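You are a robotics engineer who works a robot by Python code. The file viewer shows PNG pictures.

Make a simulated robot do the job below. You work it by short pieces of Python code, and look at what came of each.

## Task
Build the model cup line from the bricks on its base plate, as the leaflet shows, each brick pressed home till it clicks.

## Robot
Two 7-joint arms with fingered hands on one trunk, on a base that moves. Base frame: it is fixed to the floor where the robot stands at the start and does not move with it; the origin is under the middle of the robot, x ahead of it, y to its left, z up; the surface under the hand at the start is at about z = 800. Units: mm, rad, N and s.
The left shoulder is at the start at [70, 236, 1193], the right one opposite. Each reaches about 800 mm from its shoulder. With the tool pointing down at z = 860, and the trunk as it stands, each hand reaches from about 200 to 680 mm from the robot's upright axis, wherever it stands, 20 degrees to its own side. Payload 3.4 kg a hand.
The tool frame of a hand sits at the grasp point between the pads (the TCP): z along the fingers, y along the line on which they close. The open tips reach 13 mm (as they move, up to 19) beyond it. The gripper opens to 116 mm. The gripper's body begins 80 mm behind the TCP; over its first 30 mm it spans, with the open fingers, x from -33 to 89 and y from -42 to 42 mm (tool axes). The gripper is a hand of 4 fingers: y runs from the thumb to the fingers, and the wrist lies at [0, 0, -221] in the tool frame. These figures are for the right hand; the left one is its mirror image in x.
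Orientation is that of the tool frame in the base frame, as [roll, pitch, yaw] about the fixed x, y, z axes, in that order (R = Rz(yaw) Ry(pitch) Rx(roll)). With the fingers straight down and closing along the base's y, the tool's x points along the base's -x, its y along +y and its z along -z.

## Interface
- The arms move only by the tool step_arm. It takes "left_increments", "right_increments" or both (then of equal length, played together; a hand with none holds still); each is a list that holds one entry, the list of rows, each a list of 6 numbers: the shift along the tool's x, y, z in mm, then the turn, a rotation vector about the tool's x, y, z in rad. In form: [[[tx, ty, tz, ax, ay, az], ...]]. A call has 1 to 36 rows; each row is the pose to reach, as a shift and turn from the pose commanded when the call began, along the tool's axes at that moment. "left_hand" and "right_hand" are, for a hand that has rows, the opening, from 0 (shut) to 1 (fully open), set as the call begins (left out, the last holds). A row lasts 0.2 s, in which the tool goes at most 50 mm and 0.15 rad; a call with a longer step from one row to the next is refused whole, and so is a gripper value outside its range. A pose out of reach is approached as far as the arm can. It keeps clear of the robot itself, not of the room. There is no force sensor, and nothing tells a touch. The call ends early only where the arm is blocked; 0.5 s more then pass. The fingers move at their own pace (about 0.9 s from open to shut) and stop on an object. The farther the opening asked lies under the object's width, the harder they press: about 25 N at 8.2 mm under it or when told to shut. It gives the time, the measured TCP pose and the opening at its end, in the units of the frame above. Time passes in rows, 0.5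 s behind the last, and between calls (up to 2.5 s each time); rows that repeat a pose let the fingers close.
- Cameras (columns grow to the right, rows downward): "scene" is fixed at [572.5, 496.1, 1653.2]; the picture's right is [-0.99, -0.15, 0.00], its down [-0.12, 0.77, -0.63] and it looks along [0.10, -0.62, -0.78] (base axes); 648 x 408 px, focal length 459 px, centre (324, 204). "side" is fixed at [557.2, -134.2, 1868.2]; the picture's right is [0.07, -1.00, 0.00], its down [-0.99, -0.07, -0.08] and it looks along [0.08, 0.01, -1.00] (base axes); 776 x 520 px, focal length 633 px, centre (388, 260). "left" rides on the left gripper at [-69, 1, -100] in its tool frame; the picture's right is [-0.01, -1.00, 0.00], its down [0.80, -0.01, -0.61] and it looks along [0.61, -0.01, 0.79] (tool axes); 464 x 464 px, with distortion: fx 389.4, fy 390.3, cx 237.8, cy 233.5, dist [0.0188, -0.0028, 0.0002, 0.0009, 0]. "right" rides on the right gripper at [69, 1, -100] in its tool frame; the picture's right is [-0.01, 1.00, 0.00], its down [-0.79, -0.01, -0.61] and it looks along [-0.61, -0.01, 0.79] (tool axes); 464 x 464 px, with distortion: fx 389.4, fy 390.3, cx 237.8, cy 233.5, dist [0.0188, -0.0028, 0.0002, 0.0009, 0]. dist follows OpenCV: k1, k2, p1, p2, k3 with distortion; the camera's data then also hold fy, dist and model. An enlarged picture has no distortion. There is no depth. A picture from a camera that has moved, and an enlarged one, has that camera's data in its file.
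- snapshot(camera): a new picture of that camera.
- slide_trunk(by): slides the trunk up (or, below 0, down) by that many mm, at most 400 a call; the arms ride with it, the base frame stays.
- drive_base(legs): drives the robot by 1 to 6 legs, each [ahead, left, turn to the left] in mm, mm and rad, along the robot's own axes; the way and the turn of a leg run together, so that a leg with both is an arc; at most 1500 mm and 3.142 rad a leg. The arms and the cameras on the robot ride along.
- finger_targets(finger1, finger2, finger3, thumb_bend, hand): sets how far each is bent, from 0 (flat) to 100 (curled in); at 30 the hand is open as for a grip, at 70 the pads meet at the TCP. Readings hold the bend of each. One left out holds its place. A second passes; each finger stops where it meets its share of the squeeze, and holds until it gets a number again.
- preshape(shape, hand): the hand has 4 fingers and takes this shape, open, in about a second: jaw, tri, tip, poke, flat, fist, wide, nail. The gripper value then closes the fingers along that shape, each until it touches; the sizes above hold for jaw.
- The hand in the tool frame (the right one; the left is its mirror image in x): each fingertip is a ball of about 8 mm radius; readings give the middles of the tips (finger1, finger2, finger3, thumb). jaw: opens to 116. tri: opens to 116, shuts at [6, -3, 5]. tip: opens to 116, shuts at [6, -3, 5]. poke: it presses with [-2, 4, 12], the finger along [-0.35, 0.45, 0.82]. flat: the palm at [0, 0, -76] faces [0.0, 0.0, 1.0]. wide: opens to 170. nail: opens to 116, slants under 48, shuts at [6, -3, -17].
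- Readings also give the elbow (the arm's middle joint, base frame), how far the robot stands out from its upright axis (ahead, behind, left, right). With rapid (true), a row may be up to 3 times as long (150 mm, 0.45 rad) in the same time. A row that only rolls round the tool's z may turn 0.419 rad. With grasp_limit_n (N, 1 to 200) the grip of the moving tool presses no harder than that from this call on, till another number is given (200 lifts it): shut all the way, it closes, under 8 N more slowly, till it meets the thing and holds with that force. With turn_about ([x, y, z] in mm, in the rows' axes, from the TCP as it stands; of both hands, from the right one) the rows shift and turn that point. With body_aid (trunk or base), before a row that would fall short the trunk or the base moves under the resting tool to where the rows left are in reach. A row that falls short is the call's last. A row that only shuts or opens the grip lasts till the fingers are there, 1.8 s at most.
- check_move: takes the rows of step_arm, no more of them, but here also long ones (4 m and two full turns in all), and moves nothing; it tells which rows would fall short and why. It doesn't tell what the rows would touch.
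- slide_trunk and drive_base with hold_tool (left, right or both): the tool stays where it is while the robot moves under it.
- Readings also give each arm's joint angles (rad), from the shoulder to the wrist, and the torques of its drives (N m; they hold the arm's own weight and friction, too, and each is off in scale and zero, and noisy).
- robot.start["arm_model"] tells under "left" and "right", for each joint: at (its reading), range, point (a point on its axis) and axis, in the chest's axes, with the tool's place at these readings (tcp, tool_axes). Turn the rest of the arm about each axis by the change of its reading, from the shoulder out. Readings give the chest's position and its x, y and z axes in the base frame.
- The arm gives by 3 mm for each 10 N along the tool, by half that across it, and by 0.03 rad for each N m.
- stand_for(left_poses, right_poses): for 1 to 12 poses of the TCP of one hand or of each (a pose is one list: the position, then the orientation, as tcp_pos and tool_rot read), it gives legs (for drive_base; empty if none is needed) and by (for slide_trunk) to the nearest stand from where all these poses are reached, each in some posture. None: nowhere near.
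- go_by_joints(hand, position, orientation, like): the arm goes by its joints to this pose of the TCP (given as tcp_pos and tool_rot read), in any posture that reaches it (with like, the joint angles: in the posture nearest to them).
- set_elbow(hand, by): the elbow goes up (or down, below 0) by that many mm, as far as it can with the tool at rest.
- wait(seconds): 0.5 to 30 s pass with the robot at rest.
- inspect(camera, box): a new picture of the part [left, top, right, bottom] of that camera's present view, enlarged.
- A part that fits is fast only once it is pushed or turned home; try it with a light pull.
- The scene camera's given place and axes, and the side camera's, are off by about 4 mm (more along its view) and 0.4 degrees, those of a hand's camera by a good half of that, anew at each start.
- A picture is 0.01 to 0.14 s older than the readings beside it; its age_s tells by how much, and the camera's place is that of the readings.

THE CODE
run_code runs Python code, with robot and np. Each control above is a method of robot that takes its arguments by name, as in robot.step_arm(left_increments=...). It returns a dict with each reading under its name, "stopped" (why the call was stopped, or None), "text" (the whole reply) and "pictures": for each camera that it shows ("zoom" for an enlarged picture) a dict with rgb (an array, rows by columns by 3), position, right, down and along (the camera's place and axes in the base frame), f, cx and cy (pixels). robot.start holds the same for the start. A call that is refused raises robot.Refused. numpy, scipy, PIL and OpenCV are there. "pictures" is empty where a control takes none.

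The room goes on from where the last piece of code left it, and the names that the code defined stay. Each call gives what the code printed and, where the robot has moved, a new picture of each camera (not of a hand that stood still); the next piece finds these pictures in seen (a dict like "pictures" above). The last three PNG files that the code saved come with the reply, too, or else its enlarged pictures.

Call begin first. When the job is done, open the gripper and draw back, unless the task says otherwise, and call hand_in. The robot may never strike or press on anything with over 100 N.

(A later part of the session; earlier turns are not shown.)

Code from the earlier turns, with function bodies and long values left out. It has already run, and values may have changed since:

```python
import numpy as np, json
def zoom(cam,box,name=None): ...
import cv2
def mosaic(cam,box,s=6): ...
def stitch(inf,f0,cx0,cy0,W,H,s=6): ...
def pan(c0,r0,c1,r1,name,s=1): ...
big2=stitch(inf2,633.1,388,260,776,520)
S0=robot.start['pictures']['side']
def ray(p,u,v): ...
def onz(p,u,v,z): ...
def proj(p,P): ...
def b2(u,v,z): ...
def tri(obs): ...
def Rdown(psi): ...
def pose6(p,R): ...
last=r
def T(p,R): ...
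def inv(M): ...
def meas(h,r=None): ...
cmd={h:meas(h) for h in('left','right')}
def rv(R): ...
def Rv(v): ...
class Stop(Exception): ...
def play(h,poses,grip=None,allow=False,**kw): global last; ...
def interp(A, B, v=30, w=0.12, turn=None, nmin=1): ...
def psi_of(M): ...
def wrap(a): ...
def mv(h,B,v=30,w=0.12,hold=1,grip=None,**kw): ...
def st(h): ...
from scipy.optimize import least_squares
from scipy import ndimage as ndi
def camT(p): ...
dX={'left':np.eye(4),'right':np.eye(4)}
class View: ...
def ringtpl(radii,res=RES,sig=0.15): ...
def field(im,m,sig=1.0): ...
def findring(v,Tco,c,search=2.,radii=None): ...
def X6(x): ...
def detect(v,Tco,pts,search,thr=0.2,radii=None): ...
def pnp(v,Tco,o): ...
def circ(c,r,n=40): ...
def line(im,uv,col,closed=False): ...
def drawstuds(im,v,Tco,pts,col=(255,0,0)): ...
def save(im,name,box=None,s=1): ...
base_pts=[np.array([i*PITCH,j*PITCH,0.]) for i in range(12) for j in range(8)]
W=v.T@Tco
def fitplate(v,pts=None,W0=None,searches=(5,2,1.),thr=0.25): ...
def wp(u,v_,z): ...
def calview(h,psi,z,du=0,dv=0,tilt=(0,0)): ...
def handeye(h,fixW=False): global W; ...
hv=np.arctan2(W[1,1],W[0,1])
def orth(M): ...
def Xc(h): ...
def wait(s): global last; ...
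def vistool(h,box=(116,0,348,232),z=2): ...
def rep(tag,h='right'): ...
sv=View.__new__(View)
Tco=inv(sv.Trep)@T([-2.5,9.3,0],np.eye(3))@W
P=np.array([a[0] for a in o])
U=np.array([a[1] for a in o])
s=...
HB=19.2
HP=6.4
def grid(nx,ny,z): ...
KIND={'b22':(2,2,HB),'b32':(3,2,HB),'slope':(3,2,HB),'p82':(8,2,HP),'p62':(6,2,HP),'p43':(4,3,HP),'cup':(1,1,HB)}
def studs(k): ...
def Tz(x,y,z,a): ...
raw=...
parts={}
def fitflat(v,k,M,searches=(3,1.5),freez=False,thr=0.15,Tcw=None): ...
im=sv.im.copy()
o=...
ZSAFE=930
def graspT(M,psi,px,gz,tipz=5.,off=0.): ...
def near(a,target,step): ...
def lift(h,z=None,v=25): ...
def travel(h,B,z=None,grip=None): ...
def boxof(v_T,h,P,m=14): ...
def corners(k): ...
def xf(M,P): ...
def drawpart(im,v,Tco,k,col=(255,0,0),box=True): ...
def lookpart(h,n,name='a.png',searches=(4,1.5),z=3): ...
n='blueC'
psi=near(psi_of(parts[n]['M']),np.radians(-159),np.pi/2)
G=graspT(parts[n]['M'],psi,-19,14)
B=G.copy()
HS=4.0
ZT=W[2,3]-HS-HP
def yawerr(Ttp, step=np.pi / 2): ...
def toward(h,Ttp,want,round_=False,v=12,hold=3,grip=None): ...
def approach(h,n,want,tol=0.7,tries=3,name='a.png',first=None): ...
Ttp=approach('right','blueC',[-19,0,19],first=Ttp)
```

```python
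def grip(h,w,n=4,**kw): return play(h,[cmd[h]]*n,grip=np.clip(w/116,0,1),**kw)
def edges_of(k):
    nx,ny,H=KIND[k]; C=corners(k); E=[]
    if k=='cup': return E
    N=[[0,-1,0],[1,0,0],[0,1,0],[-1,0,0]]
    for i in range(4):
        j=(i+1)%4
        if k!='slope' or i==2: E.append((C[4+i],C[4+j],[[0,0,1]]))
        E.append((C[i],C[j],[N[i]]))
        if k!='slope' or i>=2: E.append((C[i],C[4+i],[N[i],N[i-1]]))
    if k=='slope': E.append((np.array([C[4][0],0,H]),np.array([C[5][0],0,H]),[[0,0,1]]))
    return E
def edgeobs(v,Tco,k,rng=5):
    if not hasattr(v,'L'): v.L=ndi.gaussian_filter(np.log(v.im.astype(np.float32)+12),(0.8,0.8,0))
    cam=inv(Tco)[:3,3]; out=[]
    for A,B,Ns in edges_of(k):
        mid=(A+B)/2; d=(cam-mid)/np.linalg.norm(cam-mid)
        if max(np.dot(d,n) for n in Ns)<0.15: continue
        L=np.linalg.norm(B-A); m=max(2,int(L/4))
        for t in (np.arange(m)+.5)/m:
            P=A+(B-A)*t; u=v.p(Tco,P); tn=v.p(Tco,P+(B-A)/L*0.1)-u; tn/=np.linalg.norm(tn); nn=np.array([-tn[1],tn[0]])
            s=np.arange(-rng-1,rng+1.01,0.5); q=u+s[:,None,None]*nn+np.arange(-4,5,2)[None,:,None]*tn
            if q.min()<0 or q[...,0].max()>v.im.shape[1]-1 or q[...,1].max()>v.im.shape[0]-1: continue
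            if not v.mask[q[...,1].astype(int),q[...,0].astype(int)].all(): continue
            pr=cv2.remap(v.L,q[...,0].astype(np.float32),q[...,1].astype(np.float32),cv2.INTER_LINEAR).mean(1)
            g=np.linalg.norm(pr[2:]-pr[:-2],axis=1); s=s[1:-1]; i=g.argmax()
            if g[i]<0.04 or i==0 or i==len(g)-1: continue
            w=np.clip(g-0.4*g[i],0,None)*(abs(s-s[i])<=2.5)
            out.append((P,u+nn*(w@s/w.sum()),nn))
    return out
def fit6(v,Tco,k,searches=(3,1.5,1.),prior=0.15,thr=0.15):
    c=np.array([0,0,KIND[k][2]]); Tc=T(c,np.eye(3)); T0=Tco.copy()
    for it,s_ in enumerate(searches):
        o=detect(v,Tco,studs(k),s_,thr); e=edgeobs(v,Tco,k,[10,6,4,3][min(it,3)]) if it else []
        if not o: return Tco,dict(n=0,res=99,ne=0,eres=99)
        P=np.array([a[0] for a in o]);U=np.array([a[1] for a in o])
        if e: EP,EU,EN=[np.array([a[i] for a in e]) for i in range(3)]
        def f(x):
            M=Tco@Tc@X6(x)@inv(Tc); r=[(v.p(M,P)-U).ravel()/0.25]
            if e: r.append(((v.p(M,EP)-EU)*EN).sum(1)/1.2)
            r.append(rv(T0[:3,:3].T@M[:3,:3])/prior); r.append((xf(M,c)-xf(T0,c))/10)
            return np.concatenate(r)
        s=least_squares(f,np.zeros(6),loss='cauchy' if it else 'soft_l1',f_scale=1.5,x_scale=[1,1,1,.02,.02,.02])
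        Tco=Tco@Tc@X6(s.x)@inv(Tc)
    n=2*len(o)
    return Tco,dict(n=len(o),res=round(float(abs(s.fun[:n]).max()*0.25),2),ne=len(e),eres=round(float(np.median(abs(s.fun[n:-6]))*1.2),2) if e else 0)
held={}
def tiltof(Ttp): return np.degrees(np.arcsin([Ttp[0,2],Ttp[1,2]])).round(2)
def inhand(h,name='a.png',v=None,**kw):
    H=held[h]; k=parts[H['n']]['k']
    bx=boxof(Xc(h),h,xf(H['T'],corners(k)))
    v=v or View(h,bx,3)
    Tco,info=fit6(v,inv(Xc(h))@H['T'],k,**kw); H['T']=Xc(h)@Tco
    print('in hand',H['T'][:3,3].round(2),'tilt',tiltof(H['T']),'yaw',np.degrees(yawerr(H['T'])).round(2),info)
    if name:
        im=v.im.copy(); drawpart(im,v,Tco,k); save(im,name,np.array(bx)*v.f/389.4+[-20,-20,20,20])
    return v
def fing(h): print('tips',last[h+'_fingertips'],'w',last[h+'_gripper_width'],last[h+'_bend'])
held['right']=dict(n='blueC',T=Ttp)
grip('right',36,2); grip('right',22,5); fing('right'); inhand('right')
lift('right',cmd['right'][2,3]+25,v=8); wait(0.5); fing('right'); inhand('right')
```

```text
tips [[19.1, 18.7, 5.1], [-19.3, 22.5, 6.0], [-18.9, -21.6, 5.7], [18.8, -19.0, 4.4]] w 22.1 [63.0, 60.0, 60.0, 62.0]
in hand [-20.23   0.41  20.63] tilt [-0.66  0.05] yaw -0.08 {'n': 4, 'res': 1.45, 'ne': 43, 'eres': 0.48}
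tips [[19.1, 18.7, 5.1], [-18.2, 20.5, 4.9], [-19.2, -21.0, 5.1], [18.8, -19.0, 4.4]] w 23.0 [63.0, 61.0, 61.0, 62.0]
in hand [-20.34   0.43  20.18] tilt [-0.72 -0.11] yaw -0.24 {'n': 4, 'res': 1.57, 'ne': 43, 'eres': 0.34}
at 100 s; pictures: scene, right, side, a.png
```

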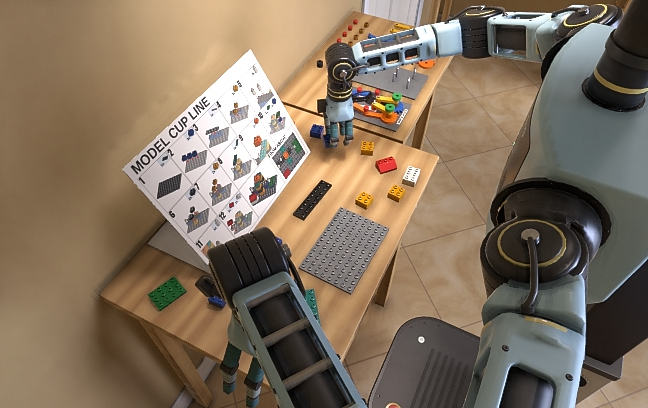

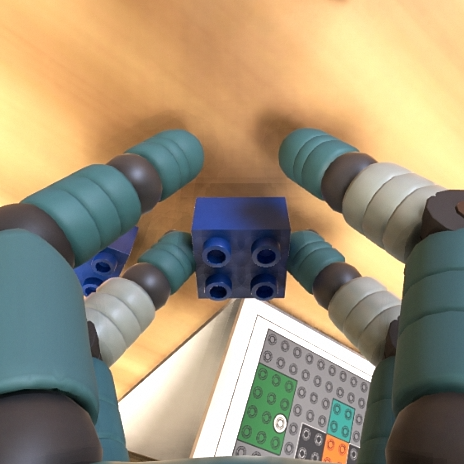

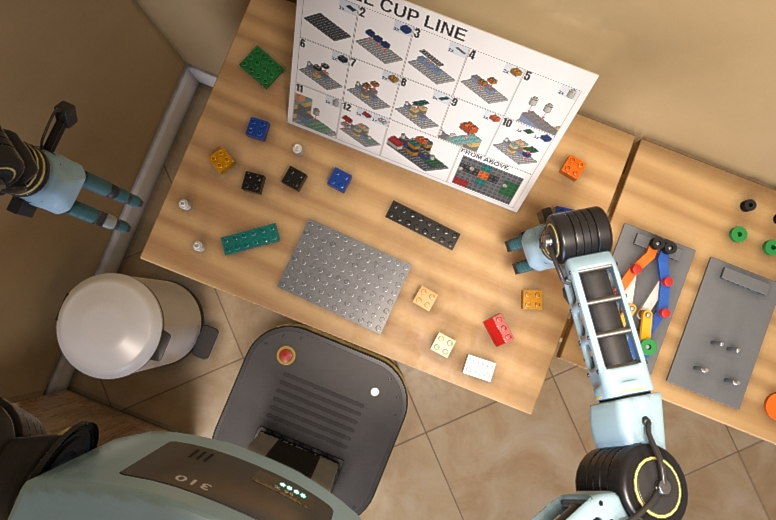

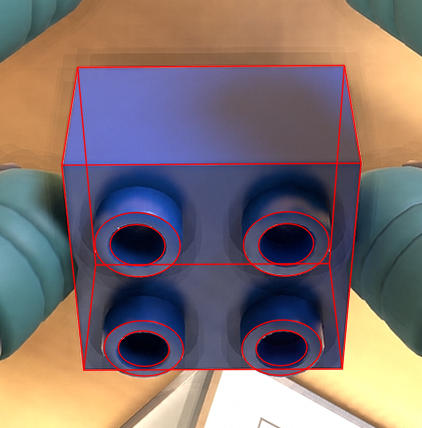

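```python
v=View('right',(170,180,310,320),z=6)
Tco=inv(Xc('right'))@held['right']['T']
o=detect(v,Tco,studs('b22'),1.5,0.1); e=edgeobs(v,Tco,'b22',10)
P=np.array([a[0] for a in o]);U=np.array([a[1] for a in o]);EP,EU,EN=[np.array([a[i] for a in e]) for i in range(3)]
def f(x):
    M=Tco@X6(x[:6]); Q=EP.copy(); Q[:,:2]*=x[6]/15.9; Q[:,2]=(HB+HS-x[7])-(HB-Q[:,2])*x[8]/HB
    return np.r_[(v.p(M,P)-U).ravel()/0.4,((v.p(M,Q)-EU)*EN).sum(1)/1.0]
s=least_squares(f,np.r_[np.zeros(6),15.9,4,19.2],loss='soft_l1',x_scale=[1,1,1,.02,.02,.02,1,1,1])
print(s.x[6:],s.fun.round(1)); M=Xc('right')@Tco@X6(s.x[:6]); print(M[:3,3],tiltof(M))
save(v.im,'a.png',(170*6,180*6,310*6,320*6))
```

```text
[15.712  4.051 19.048] [ 1.   1.2  0.7 -1.9 -2.   1.5 -0.2 -1.7 -2.9 -1.8  1.2  1.4  1.1  1.3  0.9  0.7  0.7  0.  -0.3 -0.3 -0.4 -0.3  0.6  0.9 -0.  -0.3 -0.4 -1.4  3.1
  6.7 -0.  -0.1 -0.3 -0.2 -0.2 -0.4 -0.6  0.6 -0.2  0.6  0.6  0.5 -0.2  0.3 -0.  -0.1 -0.1  7.7 -0.6 -1.2 -0.1]
[-19.476   0.396  19.075] [-0.66  0.15]
at 100 s; pictures: a.png
```

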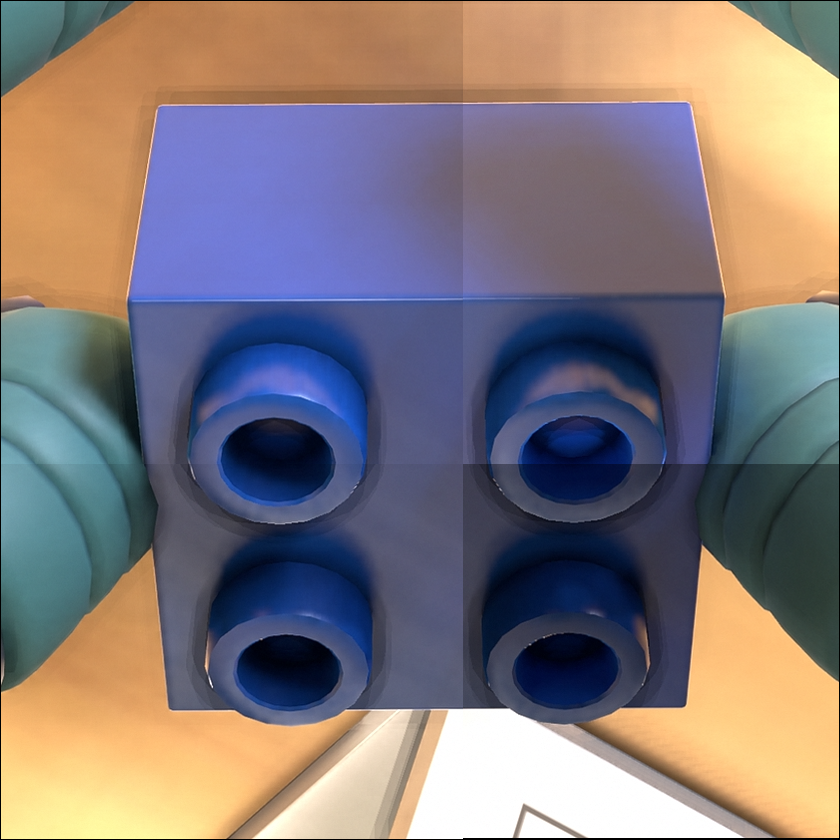

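```python
def corners(k):
    nx,ny,H=KIND[k]; return np.array([[a*(nx*8-.29),b*(ny*8-.29),z] for z in (0.1,H-0.03) for a,b in ((-1,-1),(1,-1),(1,1),(-1,1))])
_oi=View.__init__
def _init(s,cam,box=(0,0,464,310),z=3):
    s.cam=cam; Wd,H={'side':(776,520),'scene':(648,408),'left':(464,464),'right':(464,464)}[cam]
    f0,cx0,cy0={'side':(633.1,388,260),'scene':(458.7,324,204)}.get(cam,(389.4,237.8,233.5))
    w,h=Wd/z,H/z; x0,y0,x1,y1=box
    x0=max(0,x0);y0=max(0,y0);x1=min(Wd,x1);y1=min(H,y1)
    nx=int(np.ceil((x1-x0-6)/(w-6)-1e-6)); ny=int(np.ceil((y1-y0-6)/(h-6)-1e-6))
    xs=np.linspace(x0,x1-w,nx) if nx>1 else [np.clip((x0+x1-w)/2,0,Wd-w)]
    ys=np.linspace(y0,y1-h,ny) if ny>1 else [np.clip((y0+y1-h)/2,0,H-h)]
    s.f=f0*z; s.cx=cx0*z; s.cy=cy0*z
    s.im=np.zeros((int(H*z),int(Wd*z),3),np.uint8); s.mask=np.zeros(s.im.shape[:2],bool); idm=np.zeros(s.im.shape[:2],np.uint8); t=0
    for y in ys:
        for x in xs:
            p=zoom(cam,[x,y,min(Wd,x+w),min(H,y+h)]); t+=1
            k=s.f/p['f']; M=np.array([[k,0,s.cx-k*p['cx']],[0,k,s.cy-k*p['cy']]])
            wv=cv2.warpAffine(p['rgb'],M,s.im.shape[1::-1],flags=cv2.INTER_CUBIC,borderMode=cv2.BORDER_REPLICATE)
            m=cv2.warpAffine(np.full(p['rgb'].shape[:2],255,np.uint8),M,s.im.shape[1::-1])>250
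            m&=~s.mask
            s.im[m]=wv[m]; s.mask|=m; idm[m]=t
    s.mask&=cv2.dilate(idm,np.ones((3,3),np.uint8))==cv2.erode(idm,np.ones((3,3),np.uint8))
    s.Trep=camT(p); s.tcp=meas(cam) if cam in dX else None
View.__init__=_init
placed={}   # name: pose in the plate frame
def tgt(i,j,level,ang=0): return Tz(i*16,j*16,level-HS,ang)
def hidden(P,eye,boxes):
    # is the point P hidden from eye by one of the boxes (pose, half sizes, height)?
    for M,k in boxes:
        nx,ny,H=KIND[k]; I=inv(M); a=xf(I,P); d=xf(I,eye)-a
        lo=np.array([-nx*8-2,-ny*8-2,-1.]); hi=np.array([nx*8+2,ny*8+2,H+1.])
        with np.errstate(divide='ignore',invalid='ignore'):
            t0=(lo-a)/d; t1=(hi-a)/d
        tn=np.minimum(t0,t1).max(); tf=np.maximum(t0,t1).min()
        if tn<tf and tf>0 and tn<1: return True
    return False
def refpts(eye,extra=[],only_base=False):
    boxes=[(M,parts[n]['k']) for n,M in placed.items()]+extra
    pts=list(base_pts)
    if not only_base:
        for n,M in placed.items(): pts+=list(xf(M,studs(parts[n]['k'])))
    return [p for p in pts if not hidden(p,eye,boxes)]
def platepose(h,box=(0,0,464,400),z=2,only_base=False):
    v=View(h,box,z); Tco=inv(v.T)@W
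    extra=[(inv(Tco)@inv(Xc(h))@held[h]['T'],parts[held[h]['n']]['k'])] if held.get(h) else []
    pts=refpts(inv(Tco)[:3,3],extra,only_base)
    o=detect(v,Tco,pts,4,0.33)
    # consensus on the shift first
    D=np.array([a[1]-v.p(Tco,a[0]) for a in o]); md=np.median(D,0); keep=np.linalg.norm(D-md,axis=1)<7
    o=[a for a,k in zip(o,keep) if k]; Tco,res=pnp(v,Tco,o)
    o=detect(v,Tco,pts,1.2,0.28); Tco,res=pnp(v,Tco,o)
    o=[a for a,e in zip(o,res) if e<0.8]; Tco,res=pnp(v,Tco,o)
    v.Tco=Tco; v.o=o; v.res=res
    return v
def where(h,goal,name='a.png',refit=True,**kw):
    if refit: vi=inhand(h,None)
    v=platepose(h,**kw); k=parts[held[h]['n']]['k']
    Tcp=inv(Xc(h))@held[h]['T']; Q=inv(v.Tco)@Tcp
    step=np.pi/2 if k=='b22' else (2*np.pi if k=='slope' else np.pi)
    a=psi_of(Q)-psi_of(goal); n_=np.round(a/step); G=goal@Tz(0,0,0,a if k=='cup' else n_*step)
    e=Q[:3,3]-G[:3,3]; er=rv(Q[:3,:3]@G[:3,:3].T)
    toolp=inv(v.Tco)@inv(Xc(h)); lag=(W@toolp)[:3,3]-cmd[h][:3,3]
    print(f'  off uvz {e.round(2)} rot {np.degrees(er).round(2)} refs {len(v.o)} {np.median(v.res):.2f} vis-cmd {lag.round(2)}')
    if name:
        im=v.im.copy(); drawstuds(im,v,v.Tco,[a[0] for a in v.o],(0,255,0)); drawpart(im,v,Tcp,k); save(im,name,(0,0,928,800),0.75)
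    return dict(Q=Q,G=G,e=e,er=er,lag=lag,v=v)
def correct(h,m,dz,gain=1.,rot=True,v=6,hold=3):
    # move so that the part comes to the goal, dz above it
    Q=m['Q']; R=Rv(-m['er']*([1,1,1] if rot else [0,0,1]))
    c=Q[:3,3]; c2=c-np.r_[m['e'][:2]*gain,m['e'][2]-dz]
    D=T(c2-R@c,R)
    return mv(h,W@D@inv(W)@cmd[h],v=v,hold=hold)
def toolfor(h,goal,psi,dz):
    k=parts[held[h]['n']]['k']; Ht=held[h]['T']
    step=np.pi/2 if k=='b22' else (2*np.pi if k=='slope' else np.pi)
    best=None
    angs=np.arange(0,2*np.pi-1e-3,step) if k!='cup' else [wrap(psi-psi_of(W@goal@inv(Ht)))]
    for a in angs:
        B=W@T([0,0,dz],np.eye(3))@goal@Tz(0,0,0,a)@inv(Ht)
        d=abs(wrap(psi_of(B)-psi))
        if best is None or d<best[0]: best=(d,B)
    assert best[0]<0.5,best[0]
    return best[1]
h='right'; inhand(h,None)
goal=tgt(0.5,4.5,0)
travel(h,toolfor(h,goal,hv-np.pi/2,16),z=890); st(h)
m=where(h,goal)
correct(h,m,7); m=where(h,goal)
```

```text
in hand [-19.47   0.37  19.09] tilt [-0.61  0.1 ] yaw -0.09 {'n': 4, 'res': 0.31, 'ne': 43, 'eres': 0.45}
right pos [646.9 -16.1 841.6] psi -110.75 z [ 0.004  0.013 -1.   ] cmd-meas [ 0.8   0.68 -0.88] [-0.15  0.13  0.02] q [0.995, 0.047, -1.532, 1.408, -2.14, 1.475, 1.419] w 22.4
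in hand [-19.39   0.44  19.02] tilt [-0.7  -0.01] yaw -0.08 {'n': 4, 'res': 0.37, 'ne': 41, 'eres': 0.48}
  off uvz [ 1.23  0.43 17.18] rot [-0.02  0.07 -0.1 ] refs 30 0.11 vis-cmd [-0.03 -1.27  1.06]
in hand [-19.42   0.42  18.98] tilt [-0.66  0.1 ] yaw -0.07 {'n': 4, 'res': 0.31, 'ne': 42, 'eres': 0.59}
  off uvz [0.67 0.14 6.38] rot [ 0.11  0.15 -0.12] refs 26 0.10 vis-cmd [-0.2  -1.99  0.36]
at 106 s; pictures: scene, right, side, a.png
```

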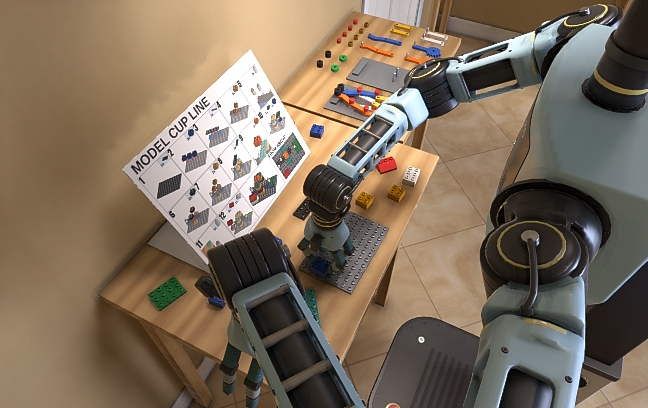

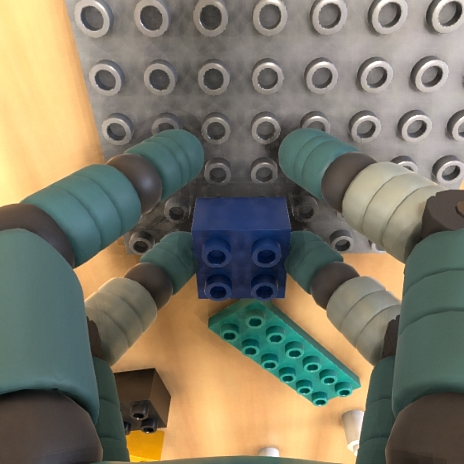

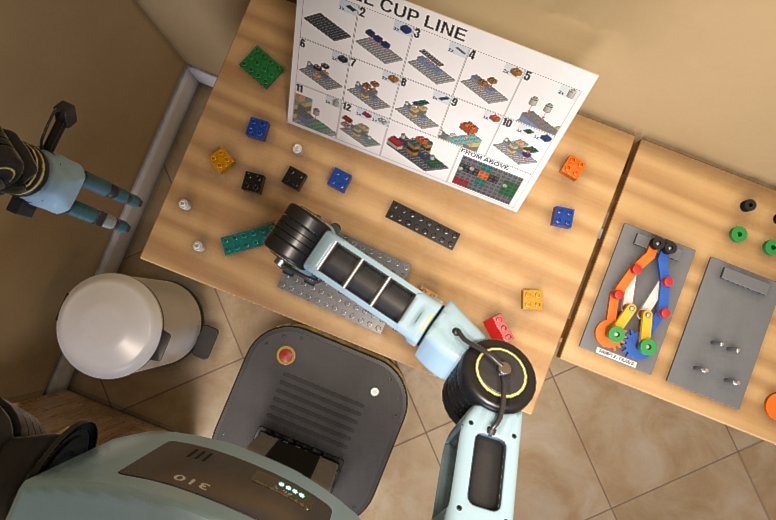

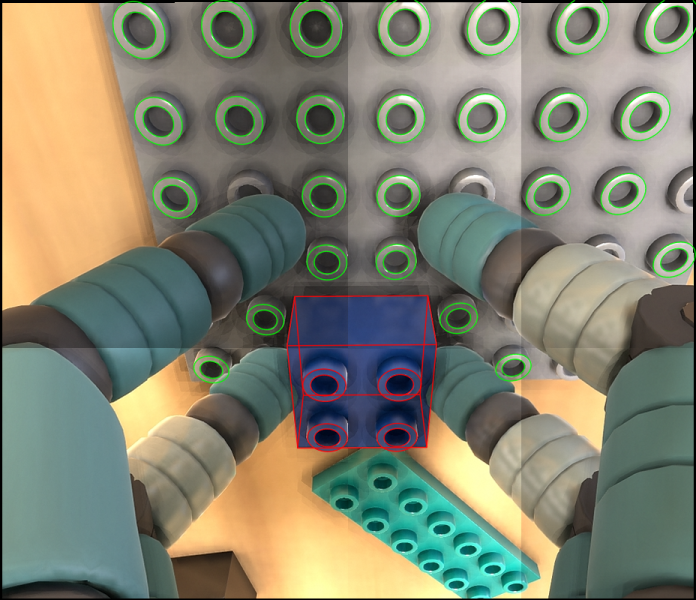

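```python
def down(h,d,v=2,hold=3):
    B=cmd[h].copy(); B[2,3]-=d; return mv(h,B,v=v,hold=hold)
correct(h,m,4.8); m=where(h,goal,box=(0,0,458,232))
if np.abs(m['e'][:2]).max()>0.45: correct(h,m,4.8); m=where(h,goal,box=(0,0,458,232))
for k in range(3):
    down(h,2); m=where(h,goal,box=(0,0,458,232)); print(last['right_joint torques'])
    if m['lag'][2]>5: break
```

```text
in hand [-19.41   0.43  18.95] tilt [-0.63  0.06] yaw -0.1 {'n': 4, 'res': 0.29, 'ne': 42, 'eres': 0.63}
  off uvz [-1.45 -1.02  4.81] rot [0.02 0.15 0.4 ] refs 25 0.12 vis-cmd [-0.53 -0.34  0.3 ]
in hand [-19.44   0.45  18.95] tilt [-0.59  0.04] yaw -0.09 {'n': 4, 'res': 0.27, 'ne': 42, 'eres': 0.62}
  off uvz [-0.25  0.12  5.21] rot [-0.07  0.13 -0.1 ] refs 24 0.13 vis-cmd [-0.35 -0.2   0.68]
in hand [-19.4    0.49  18.92] tilt [-0.66 -0.01] yaw -0.06 {'n': 4, 'res': 0.33, 'ne': 43, 'eres': 0.61}
  off uvz [ 0.09 -0.03  3.69] rot [-0.14  0.06  0.05] refs 22 0.10 vis-cmd [-0.49 -0.46  1.14]
[9.63, -1.98, 5.26, 3.44, -0.08, -0.02, 0.13]
in hand [-19.14   0.45  18.7 ] tilt [-1.41  0.07] yaw -0.03 {'n': 4, 'res': 0.18, 'ne': 43, 'eres': 0.65}
  off uvz [ 0.09 -0.    3.45] rot [-0.03 -0.61  0.02] refs 22 0.11 vis-cmd [-0.43 -0.23  2.65]
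[8.89, -1.73, 4.66, 3.42, -0.01, -0.26, 0.12]
in hand [-19.1    0.5   18.38] tilt [-1.7   0.16] yaw -0.03 {'n': 4, 'res': 0.17, 'ne': 43, 'eres': 0.62}
  off uvz [0.05 0.   3.  ] rot [-0.06 -1.06  0.03] refs 22 0.12 vis-cmd [-0.3  -0.14  3.93]
[8.12, -1.51, 3.5, 2.11, -0.12, -0.12, 0.08]
at 111 s; pictures: scene, right, side, a.png
```

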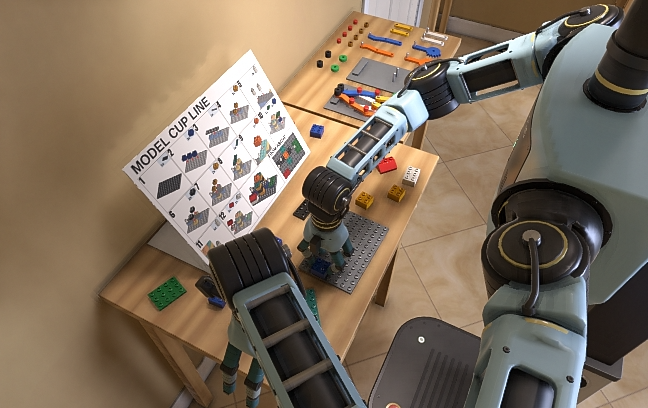

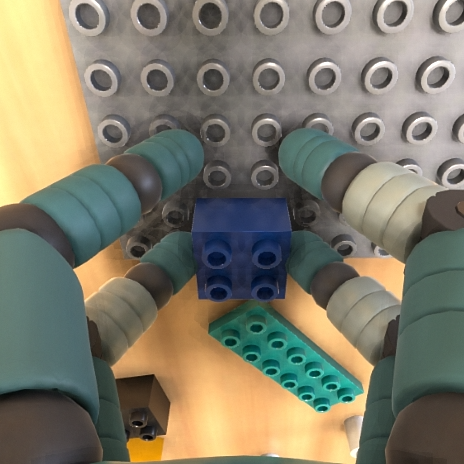

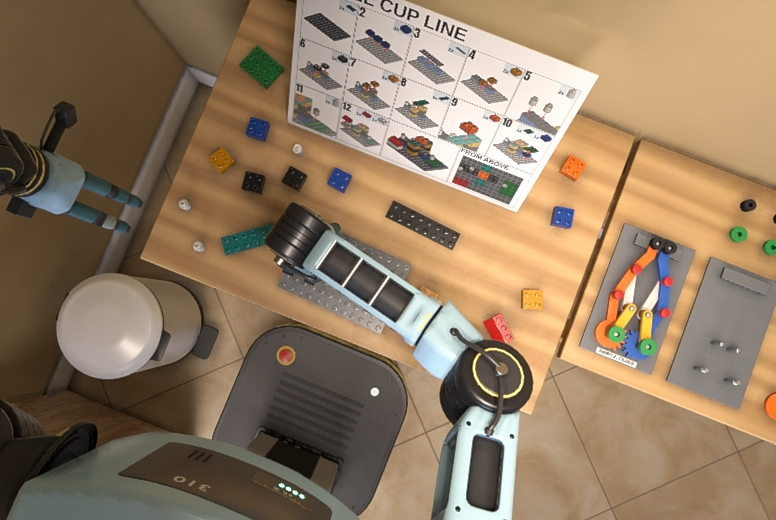

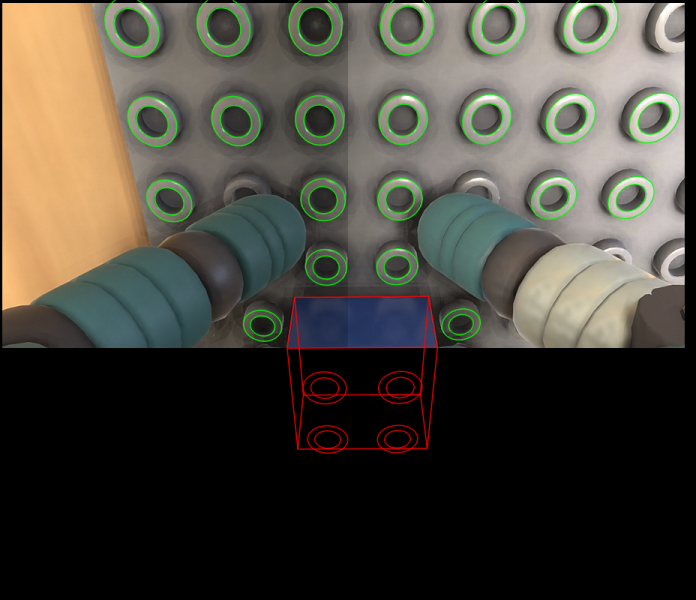

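```python
TOP=(0,0,458,232)
for k in range(4):
    down(h,2); m=where(h,goal,box=TOP,name=None); print(last['right_joint torques']); fing(h)
    if m['lag'][2]>9 or m['e'][2]<0.4: break
inhand(h)
```

```text
in hand [-19.04   0.58  18.14] tilt [-1.86  0.08] yaw -0.0 {'n': 4, 'res': 0.14, 'ne': 43, 'eres': 0.57}
  off uvz [ 0.06 -0.    2.71] rot [-0.17 -1.24  0.03] refs 22 0.13 vis-cmd [-0.19 -0.11  5.41]
[6.73, -0.41, 2.74, 1.83, -0.22, -0.19, 0.14]
tips [[19.1, 18.7, 5.1], [-18.2, 20.5, 4.9], [-18.7, -20.5, 5.0], [18.8, -19.0, 4.4]] w 22.6 [63.0, 61.0, 62.0, 62.0]
in hand [-19.39   0.44  18.22] tilt [-0.79  0.2 ] yaw -0.05 {'n': 4, 'res': 0.14, 'ne': 42, 'eres': 0.71}
  off uvz [-0.03 -0.    0.73] rot [-0.   -0.15  0.03] refs 22 0.09 vis-cmd [-0.44 -0.31  5.49]
[6.28, -0.48, 2.54, 2.42, 0.09, 0.04, 0.14]
tips [[19.1, 18.7, 5.1], [-18.2, 20.5, 4.9], [-18.7, -20.5, 5.0], [18.8, -19.0, 4.4]] w 22.6 [63.0, 61.0, 61.0, 62.0]
in hand [-19.24   0.45  18.21] tilt [-1.08  0.13] yaw -0.08 {'n': 4, 'res': 0.13, 'ne': 43, 'eres': 0.73}
  off uvz [ 0.   -0.01  0.4 ] rot [-0.02 -0.5   0.04] refs 22 0.09 vis-cmd [-0.41 -0.16  7.18]
[4.31, -1.05, 1.47, 1.75, 0.14, -0.76, 0.09]
tips [[19.4, 18.9, 4.2], [-18.9, 20.2, 4.3], [-18.7, -20.5, 5.0], [18.8, -19.0, 4.4]] w 23.2 [63.0, 61.0, 61.0, 62.0]
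in hand [-19.26   0.45  18.23] tilt [-1.06  0.12] yaw -0.08 {'n': 4, 'res': 0.14, 'ne': 42, 'eres': 0.84}
at 114 s; pictures: scene, side, a.png
```

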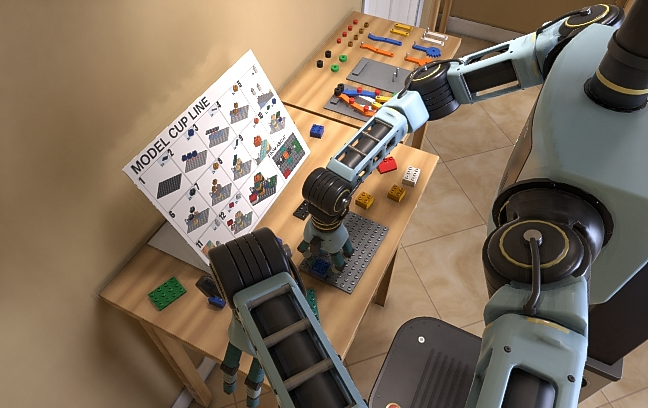

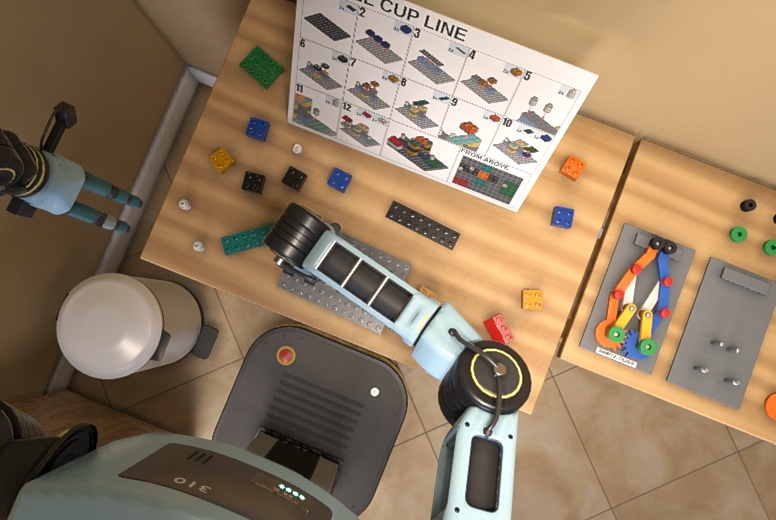

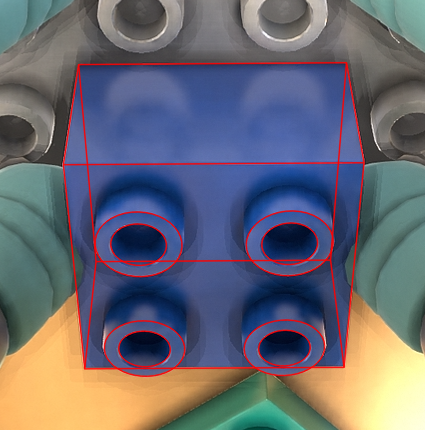

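```python
for k in range(3):
    down(h,1.5); m=where(h,goal,box=TOP,name=None); print(last['right_joint torques'])
    if m['lag'][2]>10: break
inhand(h)
```

```text
in hand [-19.19   0.4   18.23] tilt [-1.04 -0.01] yaw -0.02 {'n': 4, 'res': 0.16, 'ne': 43, 'eres': 0.63}
  off uvz [ 0.   -0.01  0.34] rot [ 0.12 -0.67  0.05] refs 22 0.09 vis-cmd [-0.47 -0.02  8.72]
[1.88, -1.08, -0.3, 1.09, 0.61, -0.75, 0.13]
in hand [-19.2    0.23  18.26] tilt [-1.28  0.15] yaw -0.1 {'n': 4, 'res': 0.22, 'ne': 43, 'eres': 0.74}
  off uvz [-0.06  0.    0.24] rot [ 0.15 -0.84  0.09] refs 22 0.09 vis-cmd [-0.59  0.05 10.12]
[0.77, -0.25, -0.71, 0.87, 0.6, -0.84, 0.08]
in hand [-19.18   0.23  18.26] tilt [-1.31  0.17] yaw -0.1 {'n': 4, 'res': 0.19, 'ne': 43, 'eres': 0.82}
at 116 s; pictures: scene, side, a.png
```

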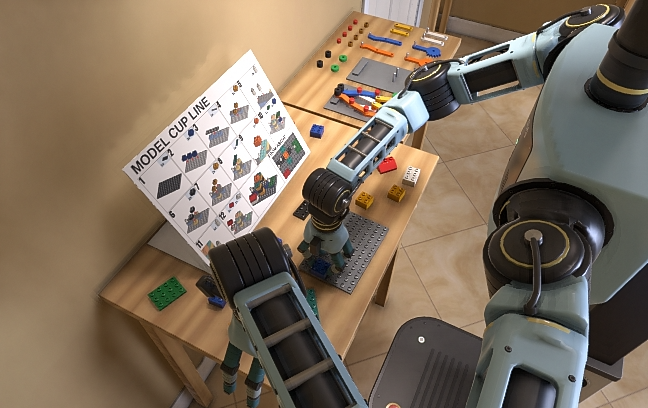

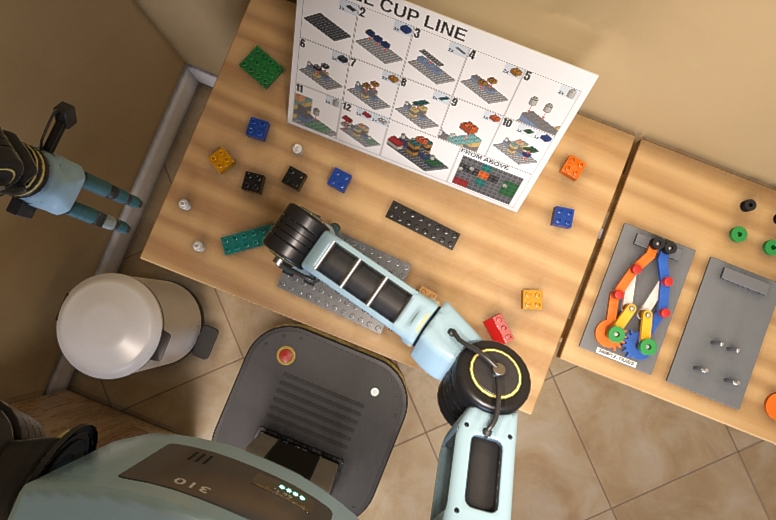

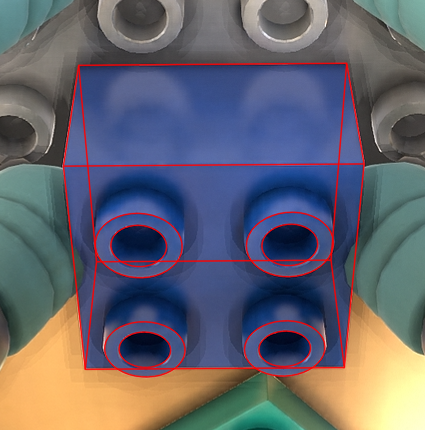

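```python
down(h,-9.5,v=3); m=where(h,goal,box=TOP,name=None)
down(h,-1.5); m=where(h,goal,box=TOP,name=None); print(last['right_joint torques'])
down(h,1.5)
grip(h,46,4); m=where(h,goal,box=TOP,name=None); inhand(h)
```

```text
in hand [-19.35   0.36  18.66] tilt [-1.06  0.27] yaw -0.11 {'n': 4, 'res': 0.23, 'ne': 43, 'eres': 0.7}
  off uvz [-0.07 -0.02  0.23] rot [ 0.04 -0.83  0.15] refs 22 0.09 vis-cmd [-0.43 -0.09  1.07]
in hand [-19.4    0.36  18.81] tilt [-0.91  0.25] yaw -0.12 {'n': 4, 'res': 0.15, 'ne': 43, 'eres': 0.85}
  off uvz [-0.06 -0.04  0.23] rot [-0.01 -0.82  0.16] refs 22 0.08 vis-cmd [-0.45 -0.1  -0.23]
[9.94, -2.18, 5.27, 3.72, 0.09, -0.06, 0.11]
in hand [-19.39   0.31  18.02] tilt [-1.05  0.39] yaw -0.18 {'n': 4, 'res': 0.18, 'ne': 43, 'eres': 0.52}
  off uvz [-0.02  0.01  0.24] rot [ 0.11 -0.88  0.1 ] refs 26 0.09 vis-cmd [-0.5  -0.14  0.46]
in hand [-19.4    0.31  18.03] tilt [-1.04  0.38] yaw -0.18 {'n': 4, 'res': 0.18, 'ne': 43, 'eres': 0.56}
at 121 s; pictures: scene, right, side, a.png
```

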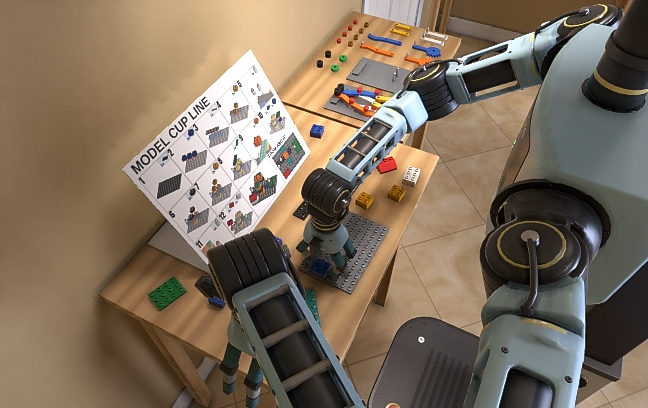

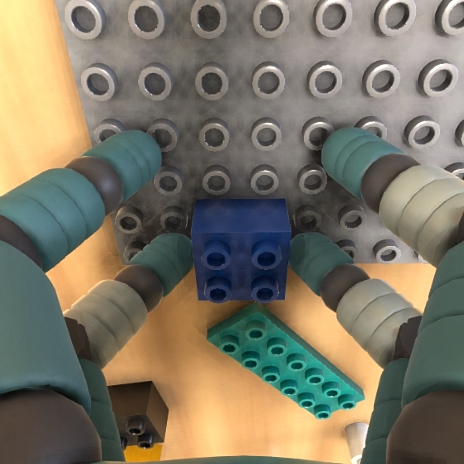

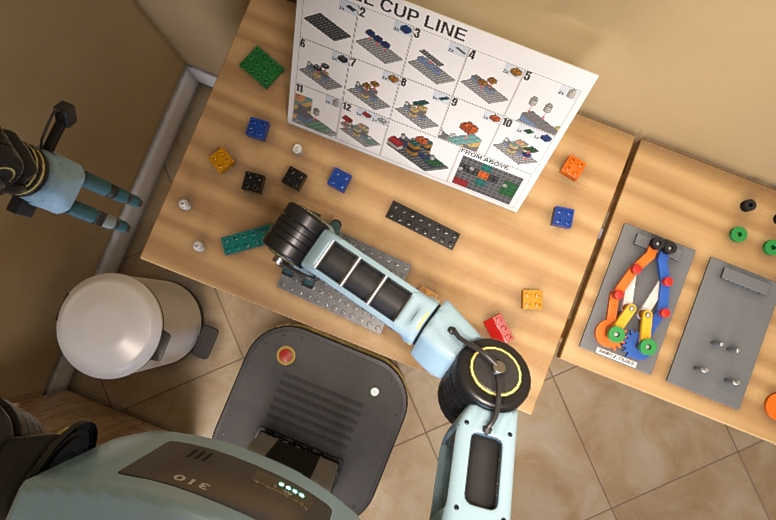

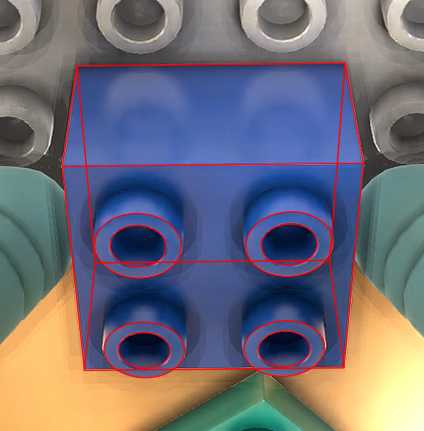

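```python
placed['blueC']=m['G']; held[h]=None
def toolvis(h,**kw):
    v=platepose(h,**kw); Tt=W@inv(v.Tco)@inv(Xc(h)); return Tt,v
def seat(h,names,name='a.png',box=(0,0,458,400),z=3):
    vp=platepose(h,box=box); out={}; ims=[]
    for n in names:
        k=parts[n]['k']; G=placed[n]
        bx=boxof(inv(vp.Tco),h,xf(G,corners(k)),8); v=View(h,bx,z if k!='cup' else 6)
        Tco,info=fit6(v,vp.Tco@G,k,searches=(3,1.5,1.)); Q=inv(vp.Tco)@Tco
        e=Q[:3,3]-G[:3,3]; er=np.degrees(rv(Q[:3,:3]@G[:3,:3].T))
        print('  seat',n,'off',e.round(2),'rot',er.round(2),info,'refs',len(vp.o)); out[n]=(e,er)
        im=v.im.copy(); drawpart(im,v,vp.Tco@G,k); b=(np.array(bx)*v.f/389.4).clip(0).astype(int); ims.append(im[b[1]:b[3],b[0]:b[2]])
    if name:
        Hh=max(i.shape[0] for i in ims); save(np.hstack([np.pad(i,((0,Hh-i.shape[0]),(0,4),(0,0))) for i in ims]),name)
    return out
def over(h,u,v_,ztop,psi,px,gap):
    # tool pose with the pair at tool x = px over (u,v), the tips' undersides gap above ztop (plate frame)
    R=Rdown(psi); return T(wp(u,v_,ztop+13+gap)-R[:,0]*px,R)
def goto_vis(h,B,tol=0.6,tries=3,**kw):
    for k in range(tries):
        Tt,v=toolvis(h,**kw); e=Tt[:3,3]-B[:3,3]
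        if np.abs(e[:2]).max()<tol or k==tries-1: break
        C=cmd[h].copy(); C[:3,3]-=e; mv(h,C,hold=3)
    return Tt
def toppress(h,u,v_,ztop,psi,px,steps=(6,4,3),show=True,box=(0,0,458,232)):
    B=over(h,u,v_,ztop,psi,px,3); mv(h,B,v=12,hold=3)
    Tt=goto_vis(h,B,box=box); l0=Tt[2,3]-cmd[h][2,3]
    down(h,3+Tt[2,3]-B[2,3]+steps[0],v=2)
    for i in range(len(steps)):
        if i: down(h,steps[i],v=2)
        Tt,v=toolvis(h,box=box)
        if show: print('  press: tcp',(Tt[:3,3]-B[:3,3]+[0,0,3]).round(2),'lag',(Tt[2,3]-cmd[h][2,3]).round(2),'tips',np.array(last[h+'_fingertips'])[[1,2] if (px<0)==(h=='right') else [0,3]].tolist())
    return B
down(h,-24,v=8,hold=0); grip(h,0,5)
B=toppress(h,8,72,HB,hv-np.pi/2,-19)
```

```text
press: tcp [-0.06  1.3  -0.64] lag 5.95 tips [[-19.2, 3.6, 3.0], [-18.9, -5.3, 3.1]]
  press: tcp [-0.42  1.16 -1.34] lag 9.25 tips [[-18.8, 3.8, 1.9], [-18.9, -5.3, 3.1]]
  press: tcp [-0.93  1.3  -2.01] lag 11.58 tips [[-18.8, 3.8, 1.9], [-18.9, -5.3, 3.1]]
at 131 s; pictures: scene, right, side, 318_zoom.png, 320_zoom.png, 321_zoom.png
```

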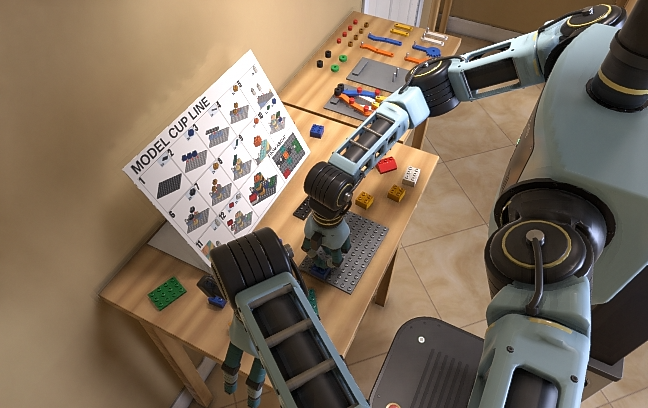

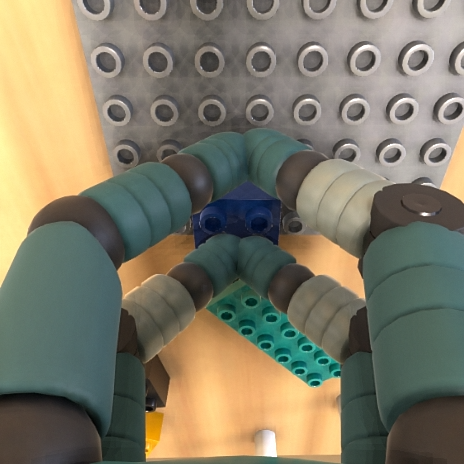

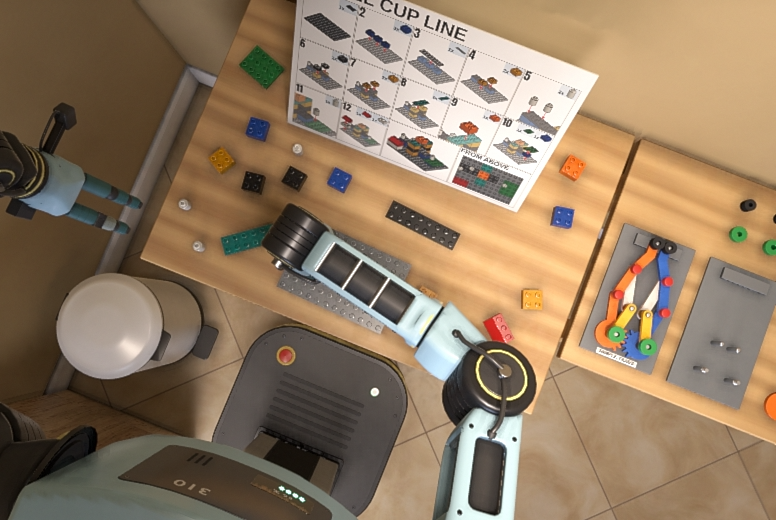

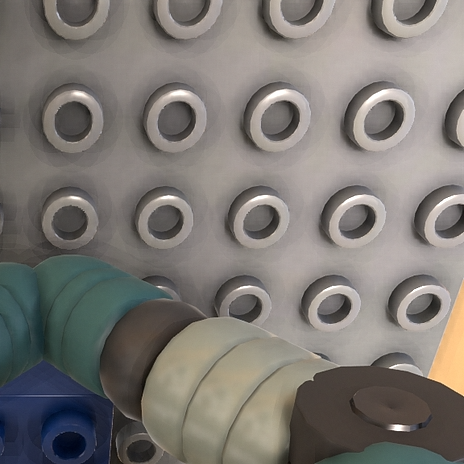

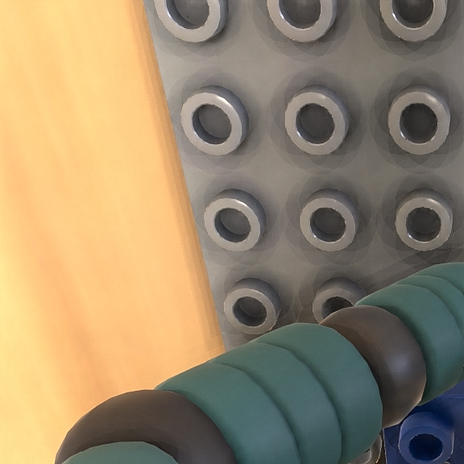

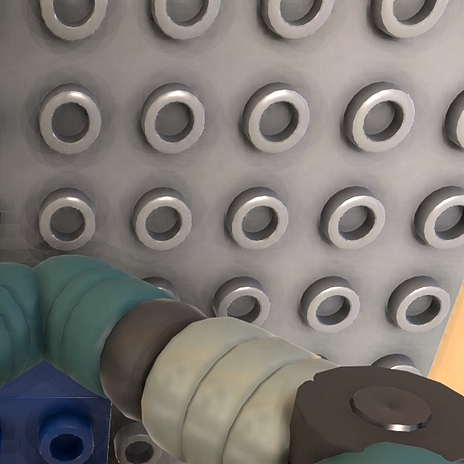

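```python
down(h,-20,v=5,hold=1); grip(h,70,4)
out=seat(h,['blueC'])
```

```text
seat blueC off [-0.05  0.01  0.01] rot [ 0.07 -0.22  0.13] {'n': 4, 'res': 0.17, 'ne': 43, 'eres': 0.63} refs 34
at 134 s; pictures: scene, right, side, a.png
```

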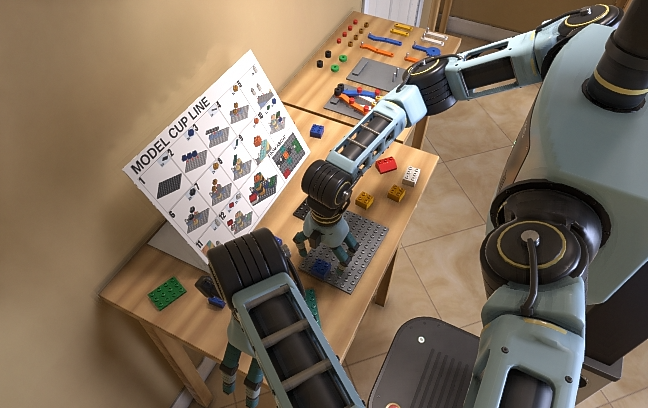

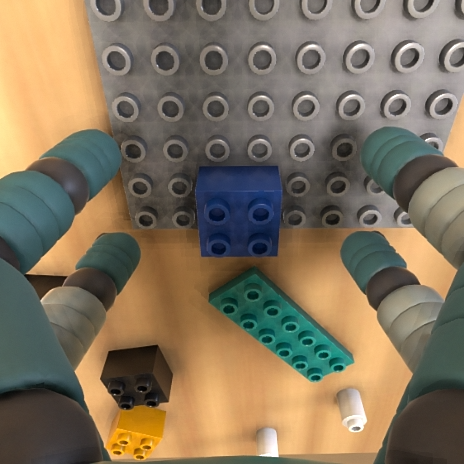

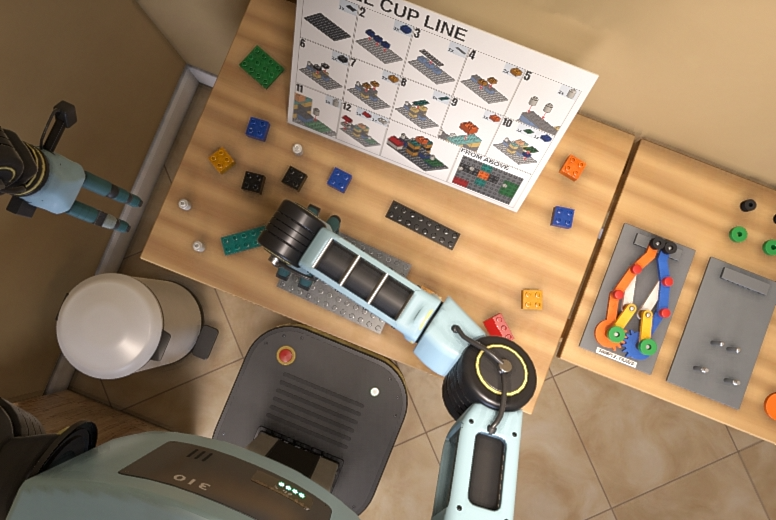

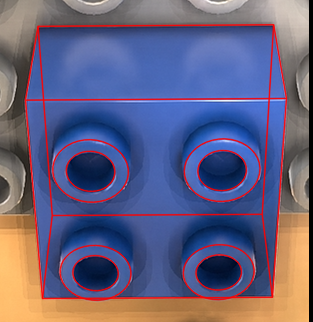

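```python
def pick(h,n,psi_deg,px,gz=14,width=31.4,gap=16,z=None,tol=0.8,squeeze=9.4,close=True):
    k=parts[n]['k']; M=parts[n]['M']
    step=np.pi/2
    psi=np.radians(psi_deg) if k=='cup' else near(psi_of(M),np.radians(psi_deg),step)
    G=graspT(M,psi,px,gz); B=G.copy(); B[2,3]+=28
    travel(h,B,z=z,grip=(width+gap)/116)
    Ttp,v=lookpart(h,n,None)
    want=np.array([px,0,gz+5.])
    toward(h,Ttp,want+[0,0,6],k=='cup'); Ttp,v=lookpart(h,n,None)
    Ttp=approach(h,n,want,tol=tol,first=Ttp)
    held[h]=dict(n=n,T=Ttp,w=width)
    if not close: return
    grip(h,width+4,2); grip(h,width-squeeze,5)
    lift(h,cmd[h][2,3]+25,v=8); wait(0.5); fing(h); inhand(h)
def align(h,goal,psi,z=None,box=TOP,hover=16,tol=0.4):
    travel(h,toolfor(h,goal,psi,hover),z=z)
    m=where(h,goal,box=box,name=None); correct(h,m,7); m=where(h,goal,box=box,name=None,refit=False)
    for k in range(6):
        if k and np.abs(m['e'][:2]).max()<tol and m['e'][2]<6.2: break
        correct(h,m,5.2,gain=0.7 if np.abs(m['e'][:2]).max()<1.2 else 0.85); m=where(h,goal,box=box,name=None,refit=False)
    return m
def push(h,goal,m,box=TOP,maxlag=9,done=0.6,step=2.5):
    l0=m['lag'][2]; down(h,m['e'][2]-2.6)
    for k in range(9):
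        m=where(h,goal,box=box,name=None)
        if m['e'][2]<done or m['lag'][2]-l0>maxlag: break
        if np.abs(m['e'][:2]).max()>0.9 or np.abs(np.degrees(m['er'])).max()>5: print('NOT CENTRED'); break
        down(h,step)
    m['l0']=l0
    return m
def release(h,m,gap=12,up=24):
    down(h,-max(0,m['lag'][2]-m['l0']-1),v=3,hold=1)
    grip(h,held[h]['w']+gap,4); placed[held[h]['n']]=m['G']; held[h]=None
    down(h,-up,v=6,hold=0)
def finish(h,n,psi,px,pts=None,steps=(6,4,3),open_=60,box=TOP,up=20):
    G=placed[n]; H=KIND[parts[n]['k']][2]
    grip(h,0,5)
    for q in (pts or [G[:2,3]]):
        toppress(h,q[0],q[1],G[2,3]+H+HS,psi,px,steps,box=box); down(h,-up,v=5,hold=1)
    grip(h,open_,4); return seat(h,[n])
pick('right','blueD',-98,-19,z=900); st('right')
```

```text
blueD in tool [-20.08   0.28  45.11] world [ 734.1 -425.2  799.5] yaw -97.76 n 4 res 0.12 dz 0.05
blueD in tool [-20.39  -0.29  25.81] world [ 734.8 -424.8  800. ] yaw -97.84 n 4 res 0.19 dz 0.57
blueD in tool [-18.5    0.13  19.25] world [ 734.  -424.7  799.5] yaw -97.86 n 4 res 0.09 dz 0.09
tips [[18.8, 18.6, 4.7], [-19.2, 20.9, 5.0], [-18.9, -21.2, 4.8], [17.6, -19.2, 5.1]] w 22.3 [62.0, 61.0, 61.0, 63.0]
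in hand [-18.61   0.47  19.82] tilt [0.01 0.07] yaw 0.12 {'n': 4, 'res': 0.11, 'ne': 42, 'eres': 0.45}
right pos [ 733.6 -443.   845.6] psi -97.69 z [-0.005  0.002 -1.   ] cmd-meas [-1.25  1.   -1.07] [-0.1  -0.31 -0.21] q [1.159, 0.457, -1.34, 0.654, -1.831, 1.306, 0.003] w 22.3
at 148 s; pictures: scene, right, side, a.png
```

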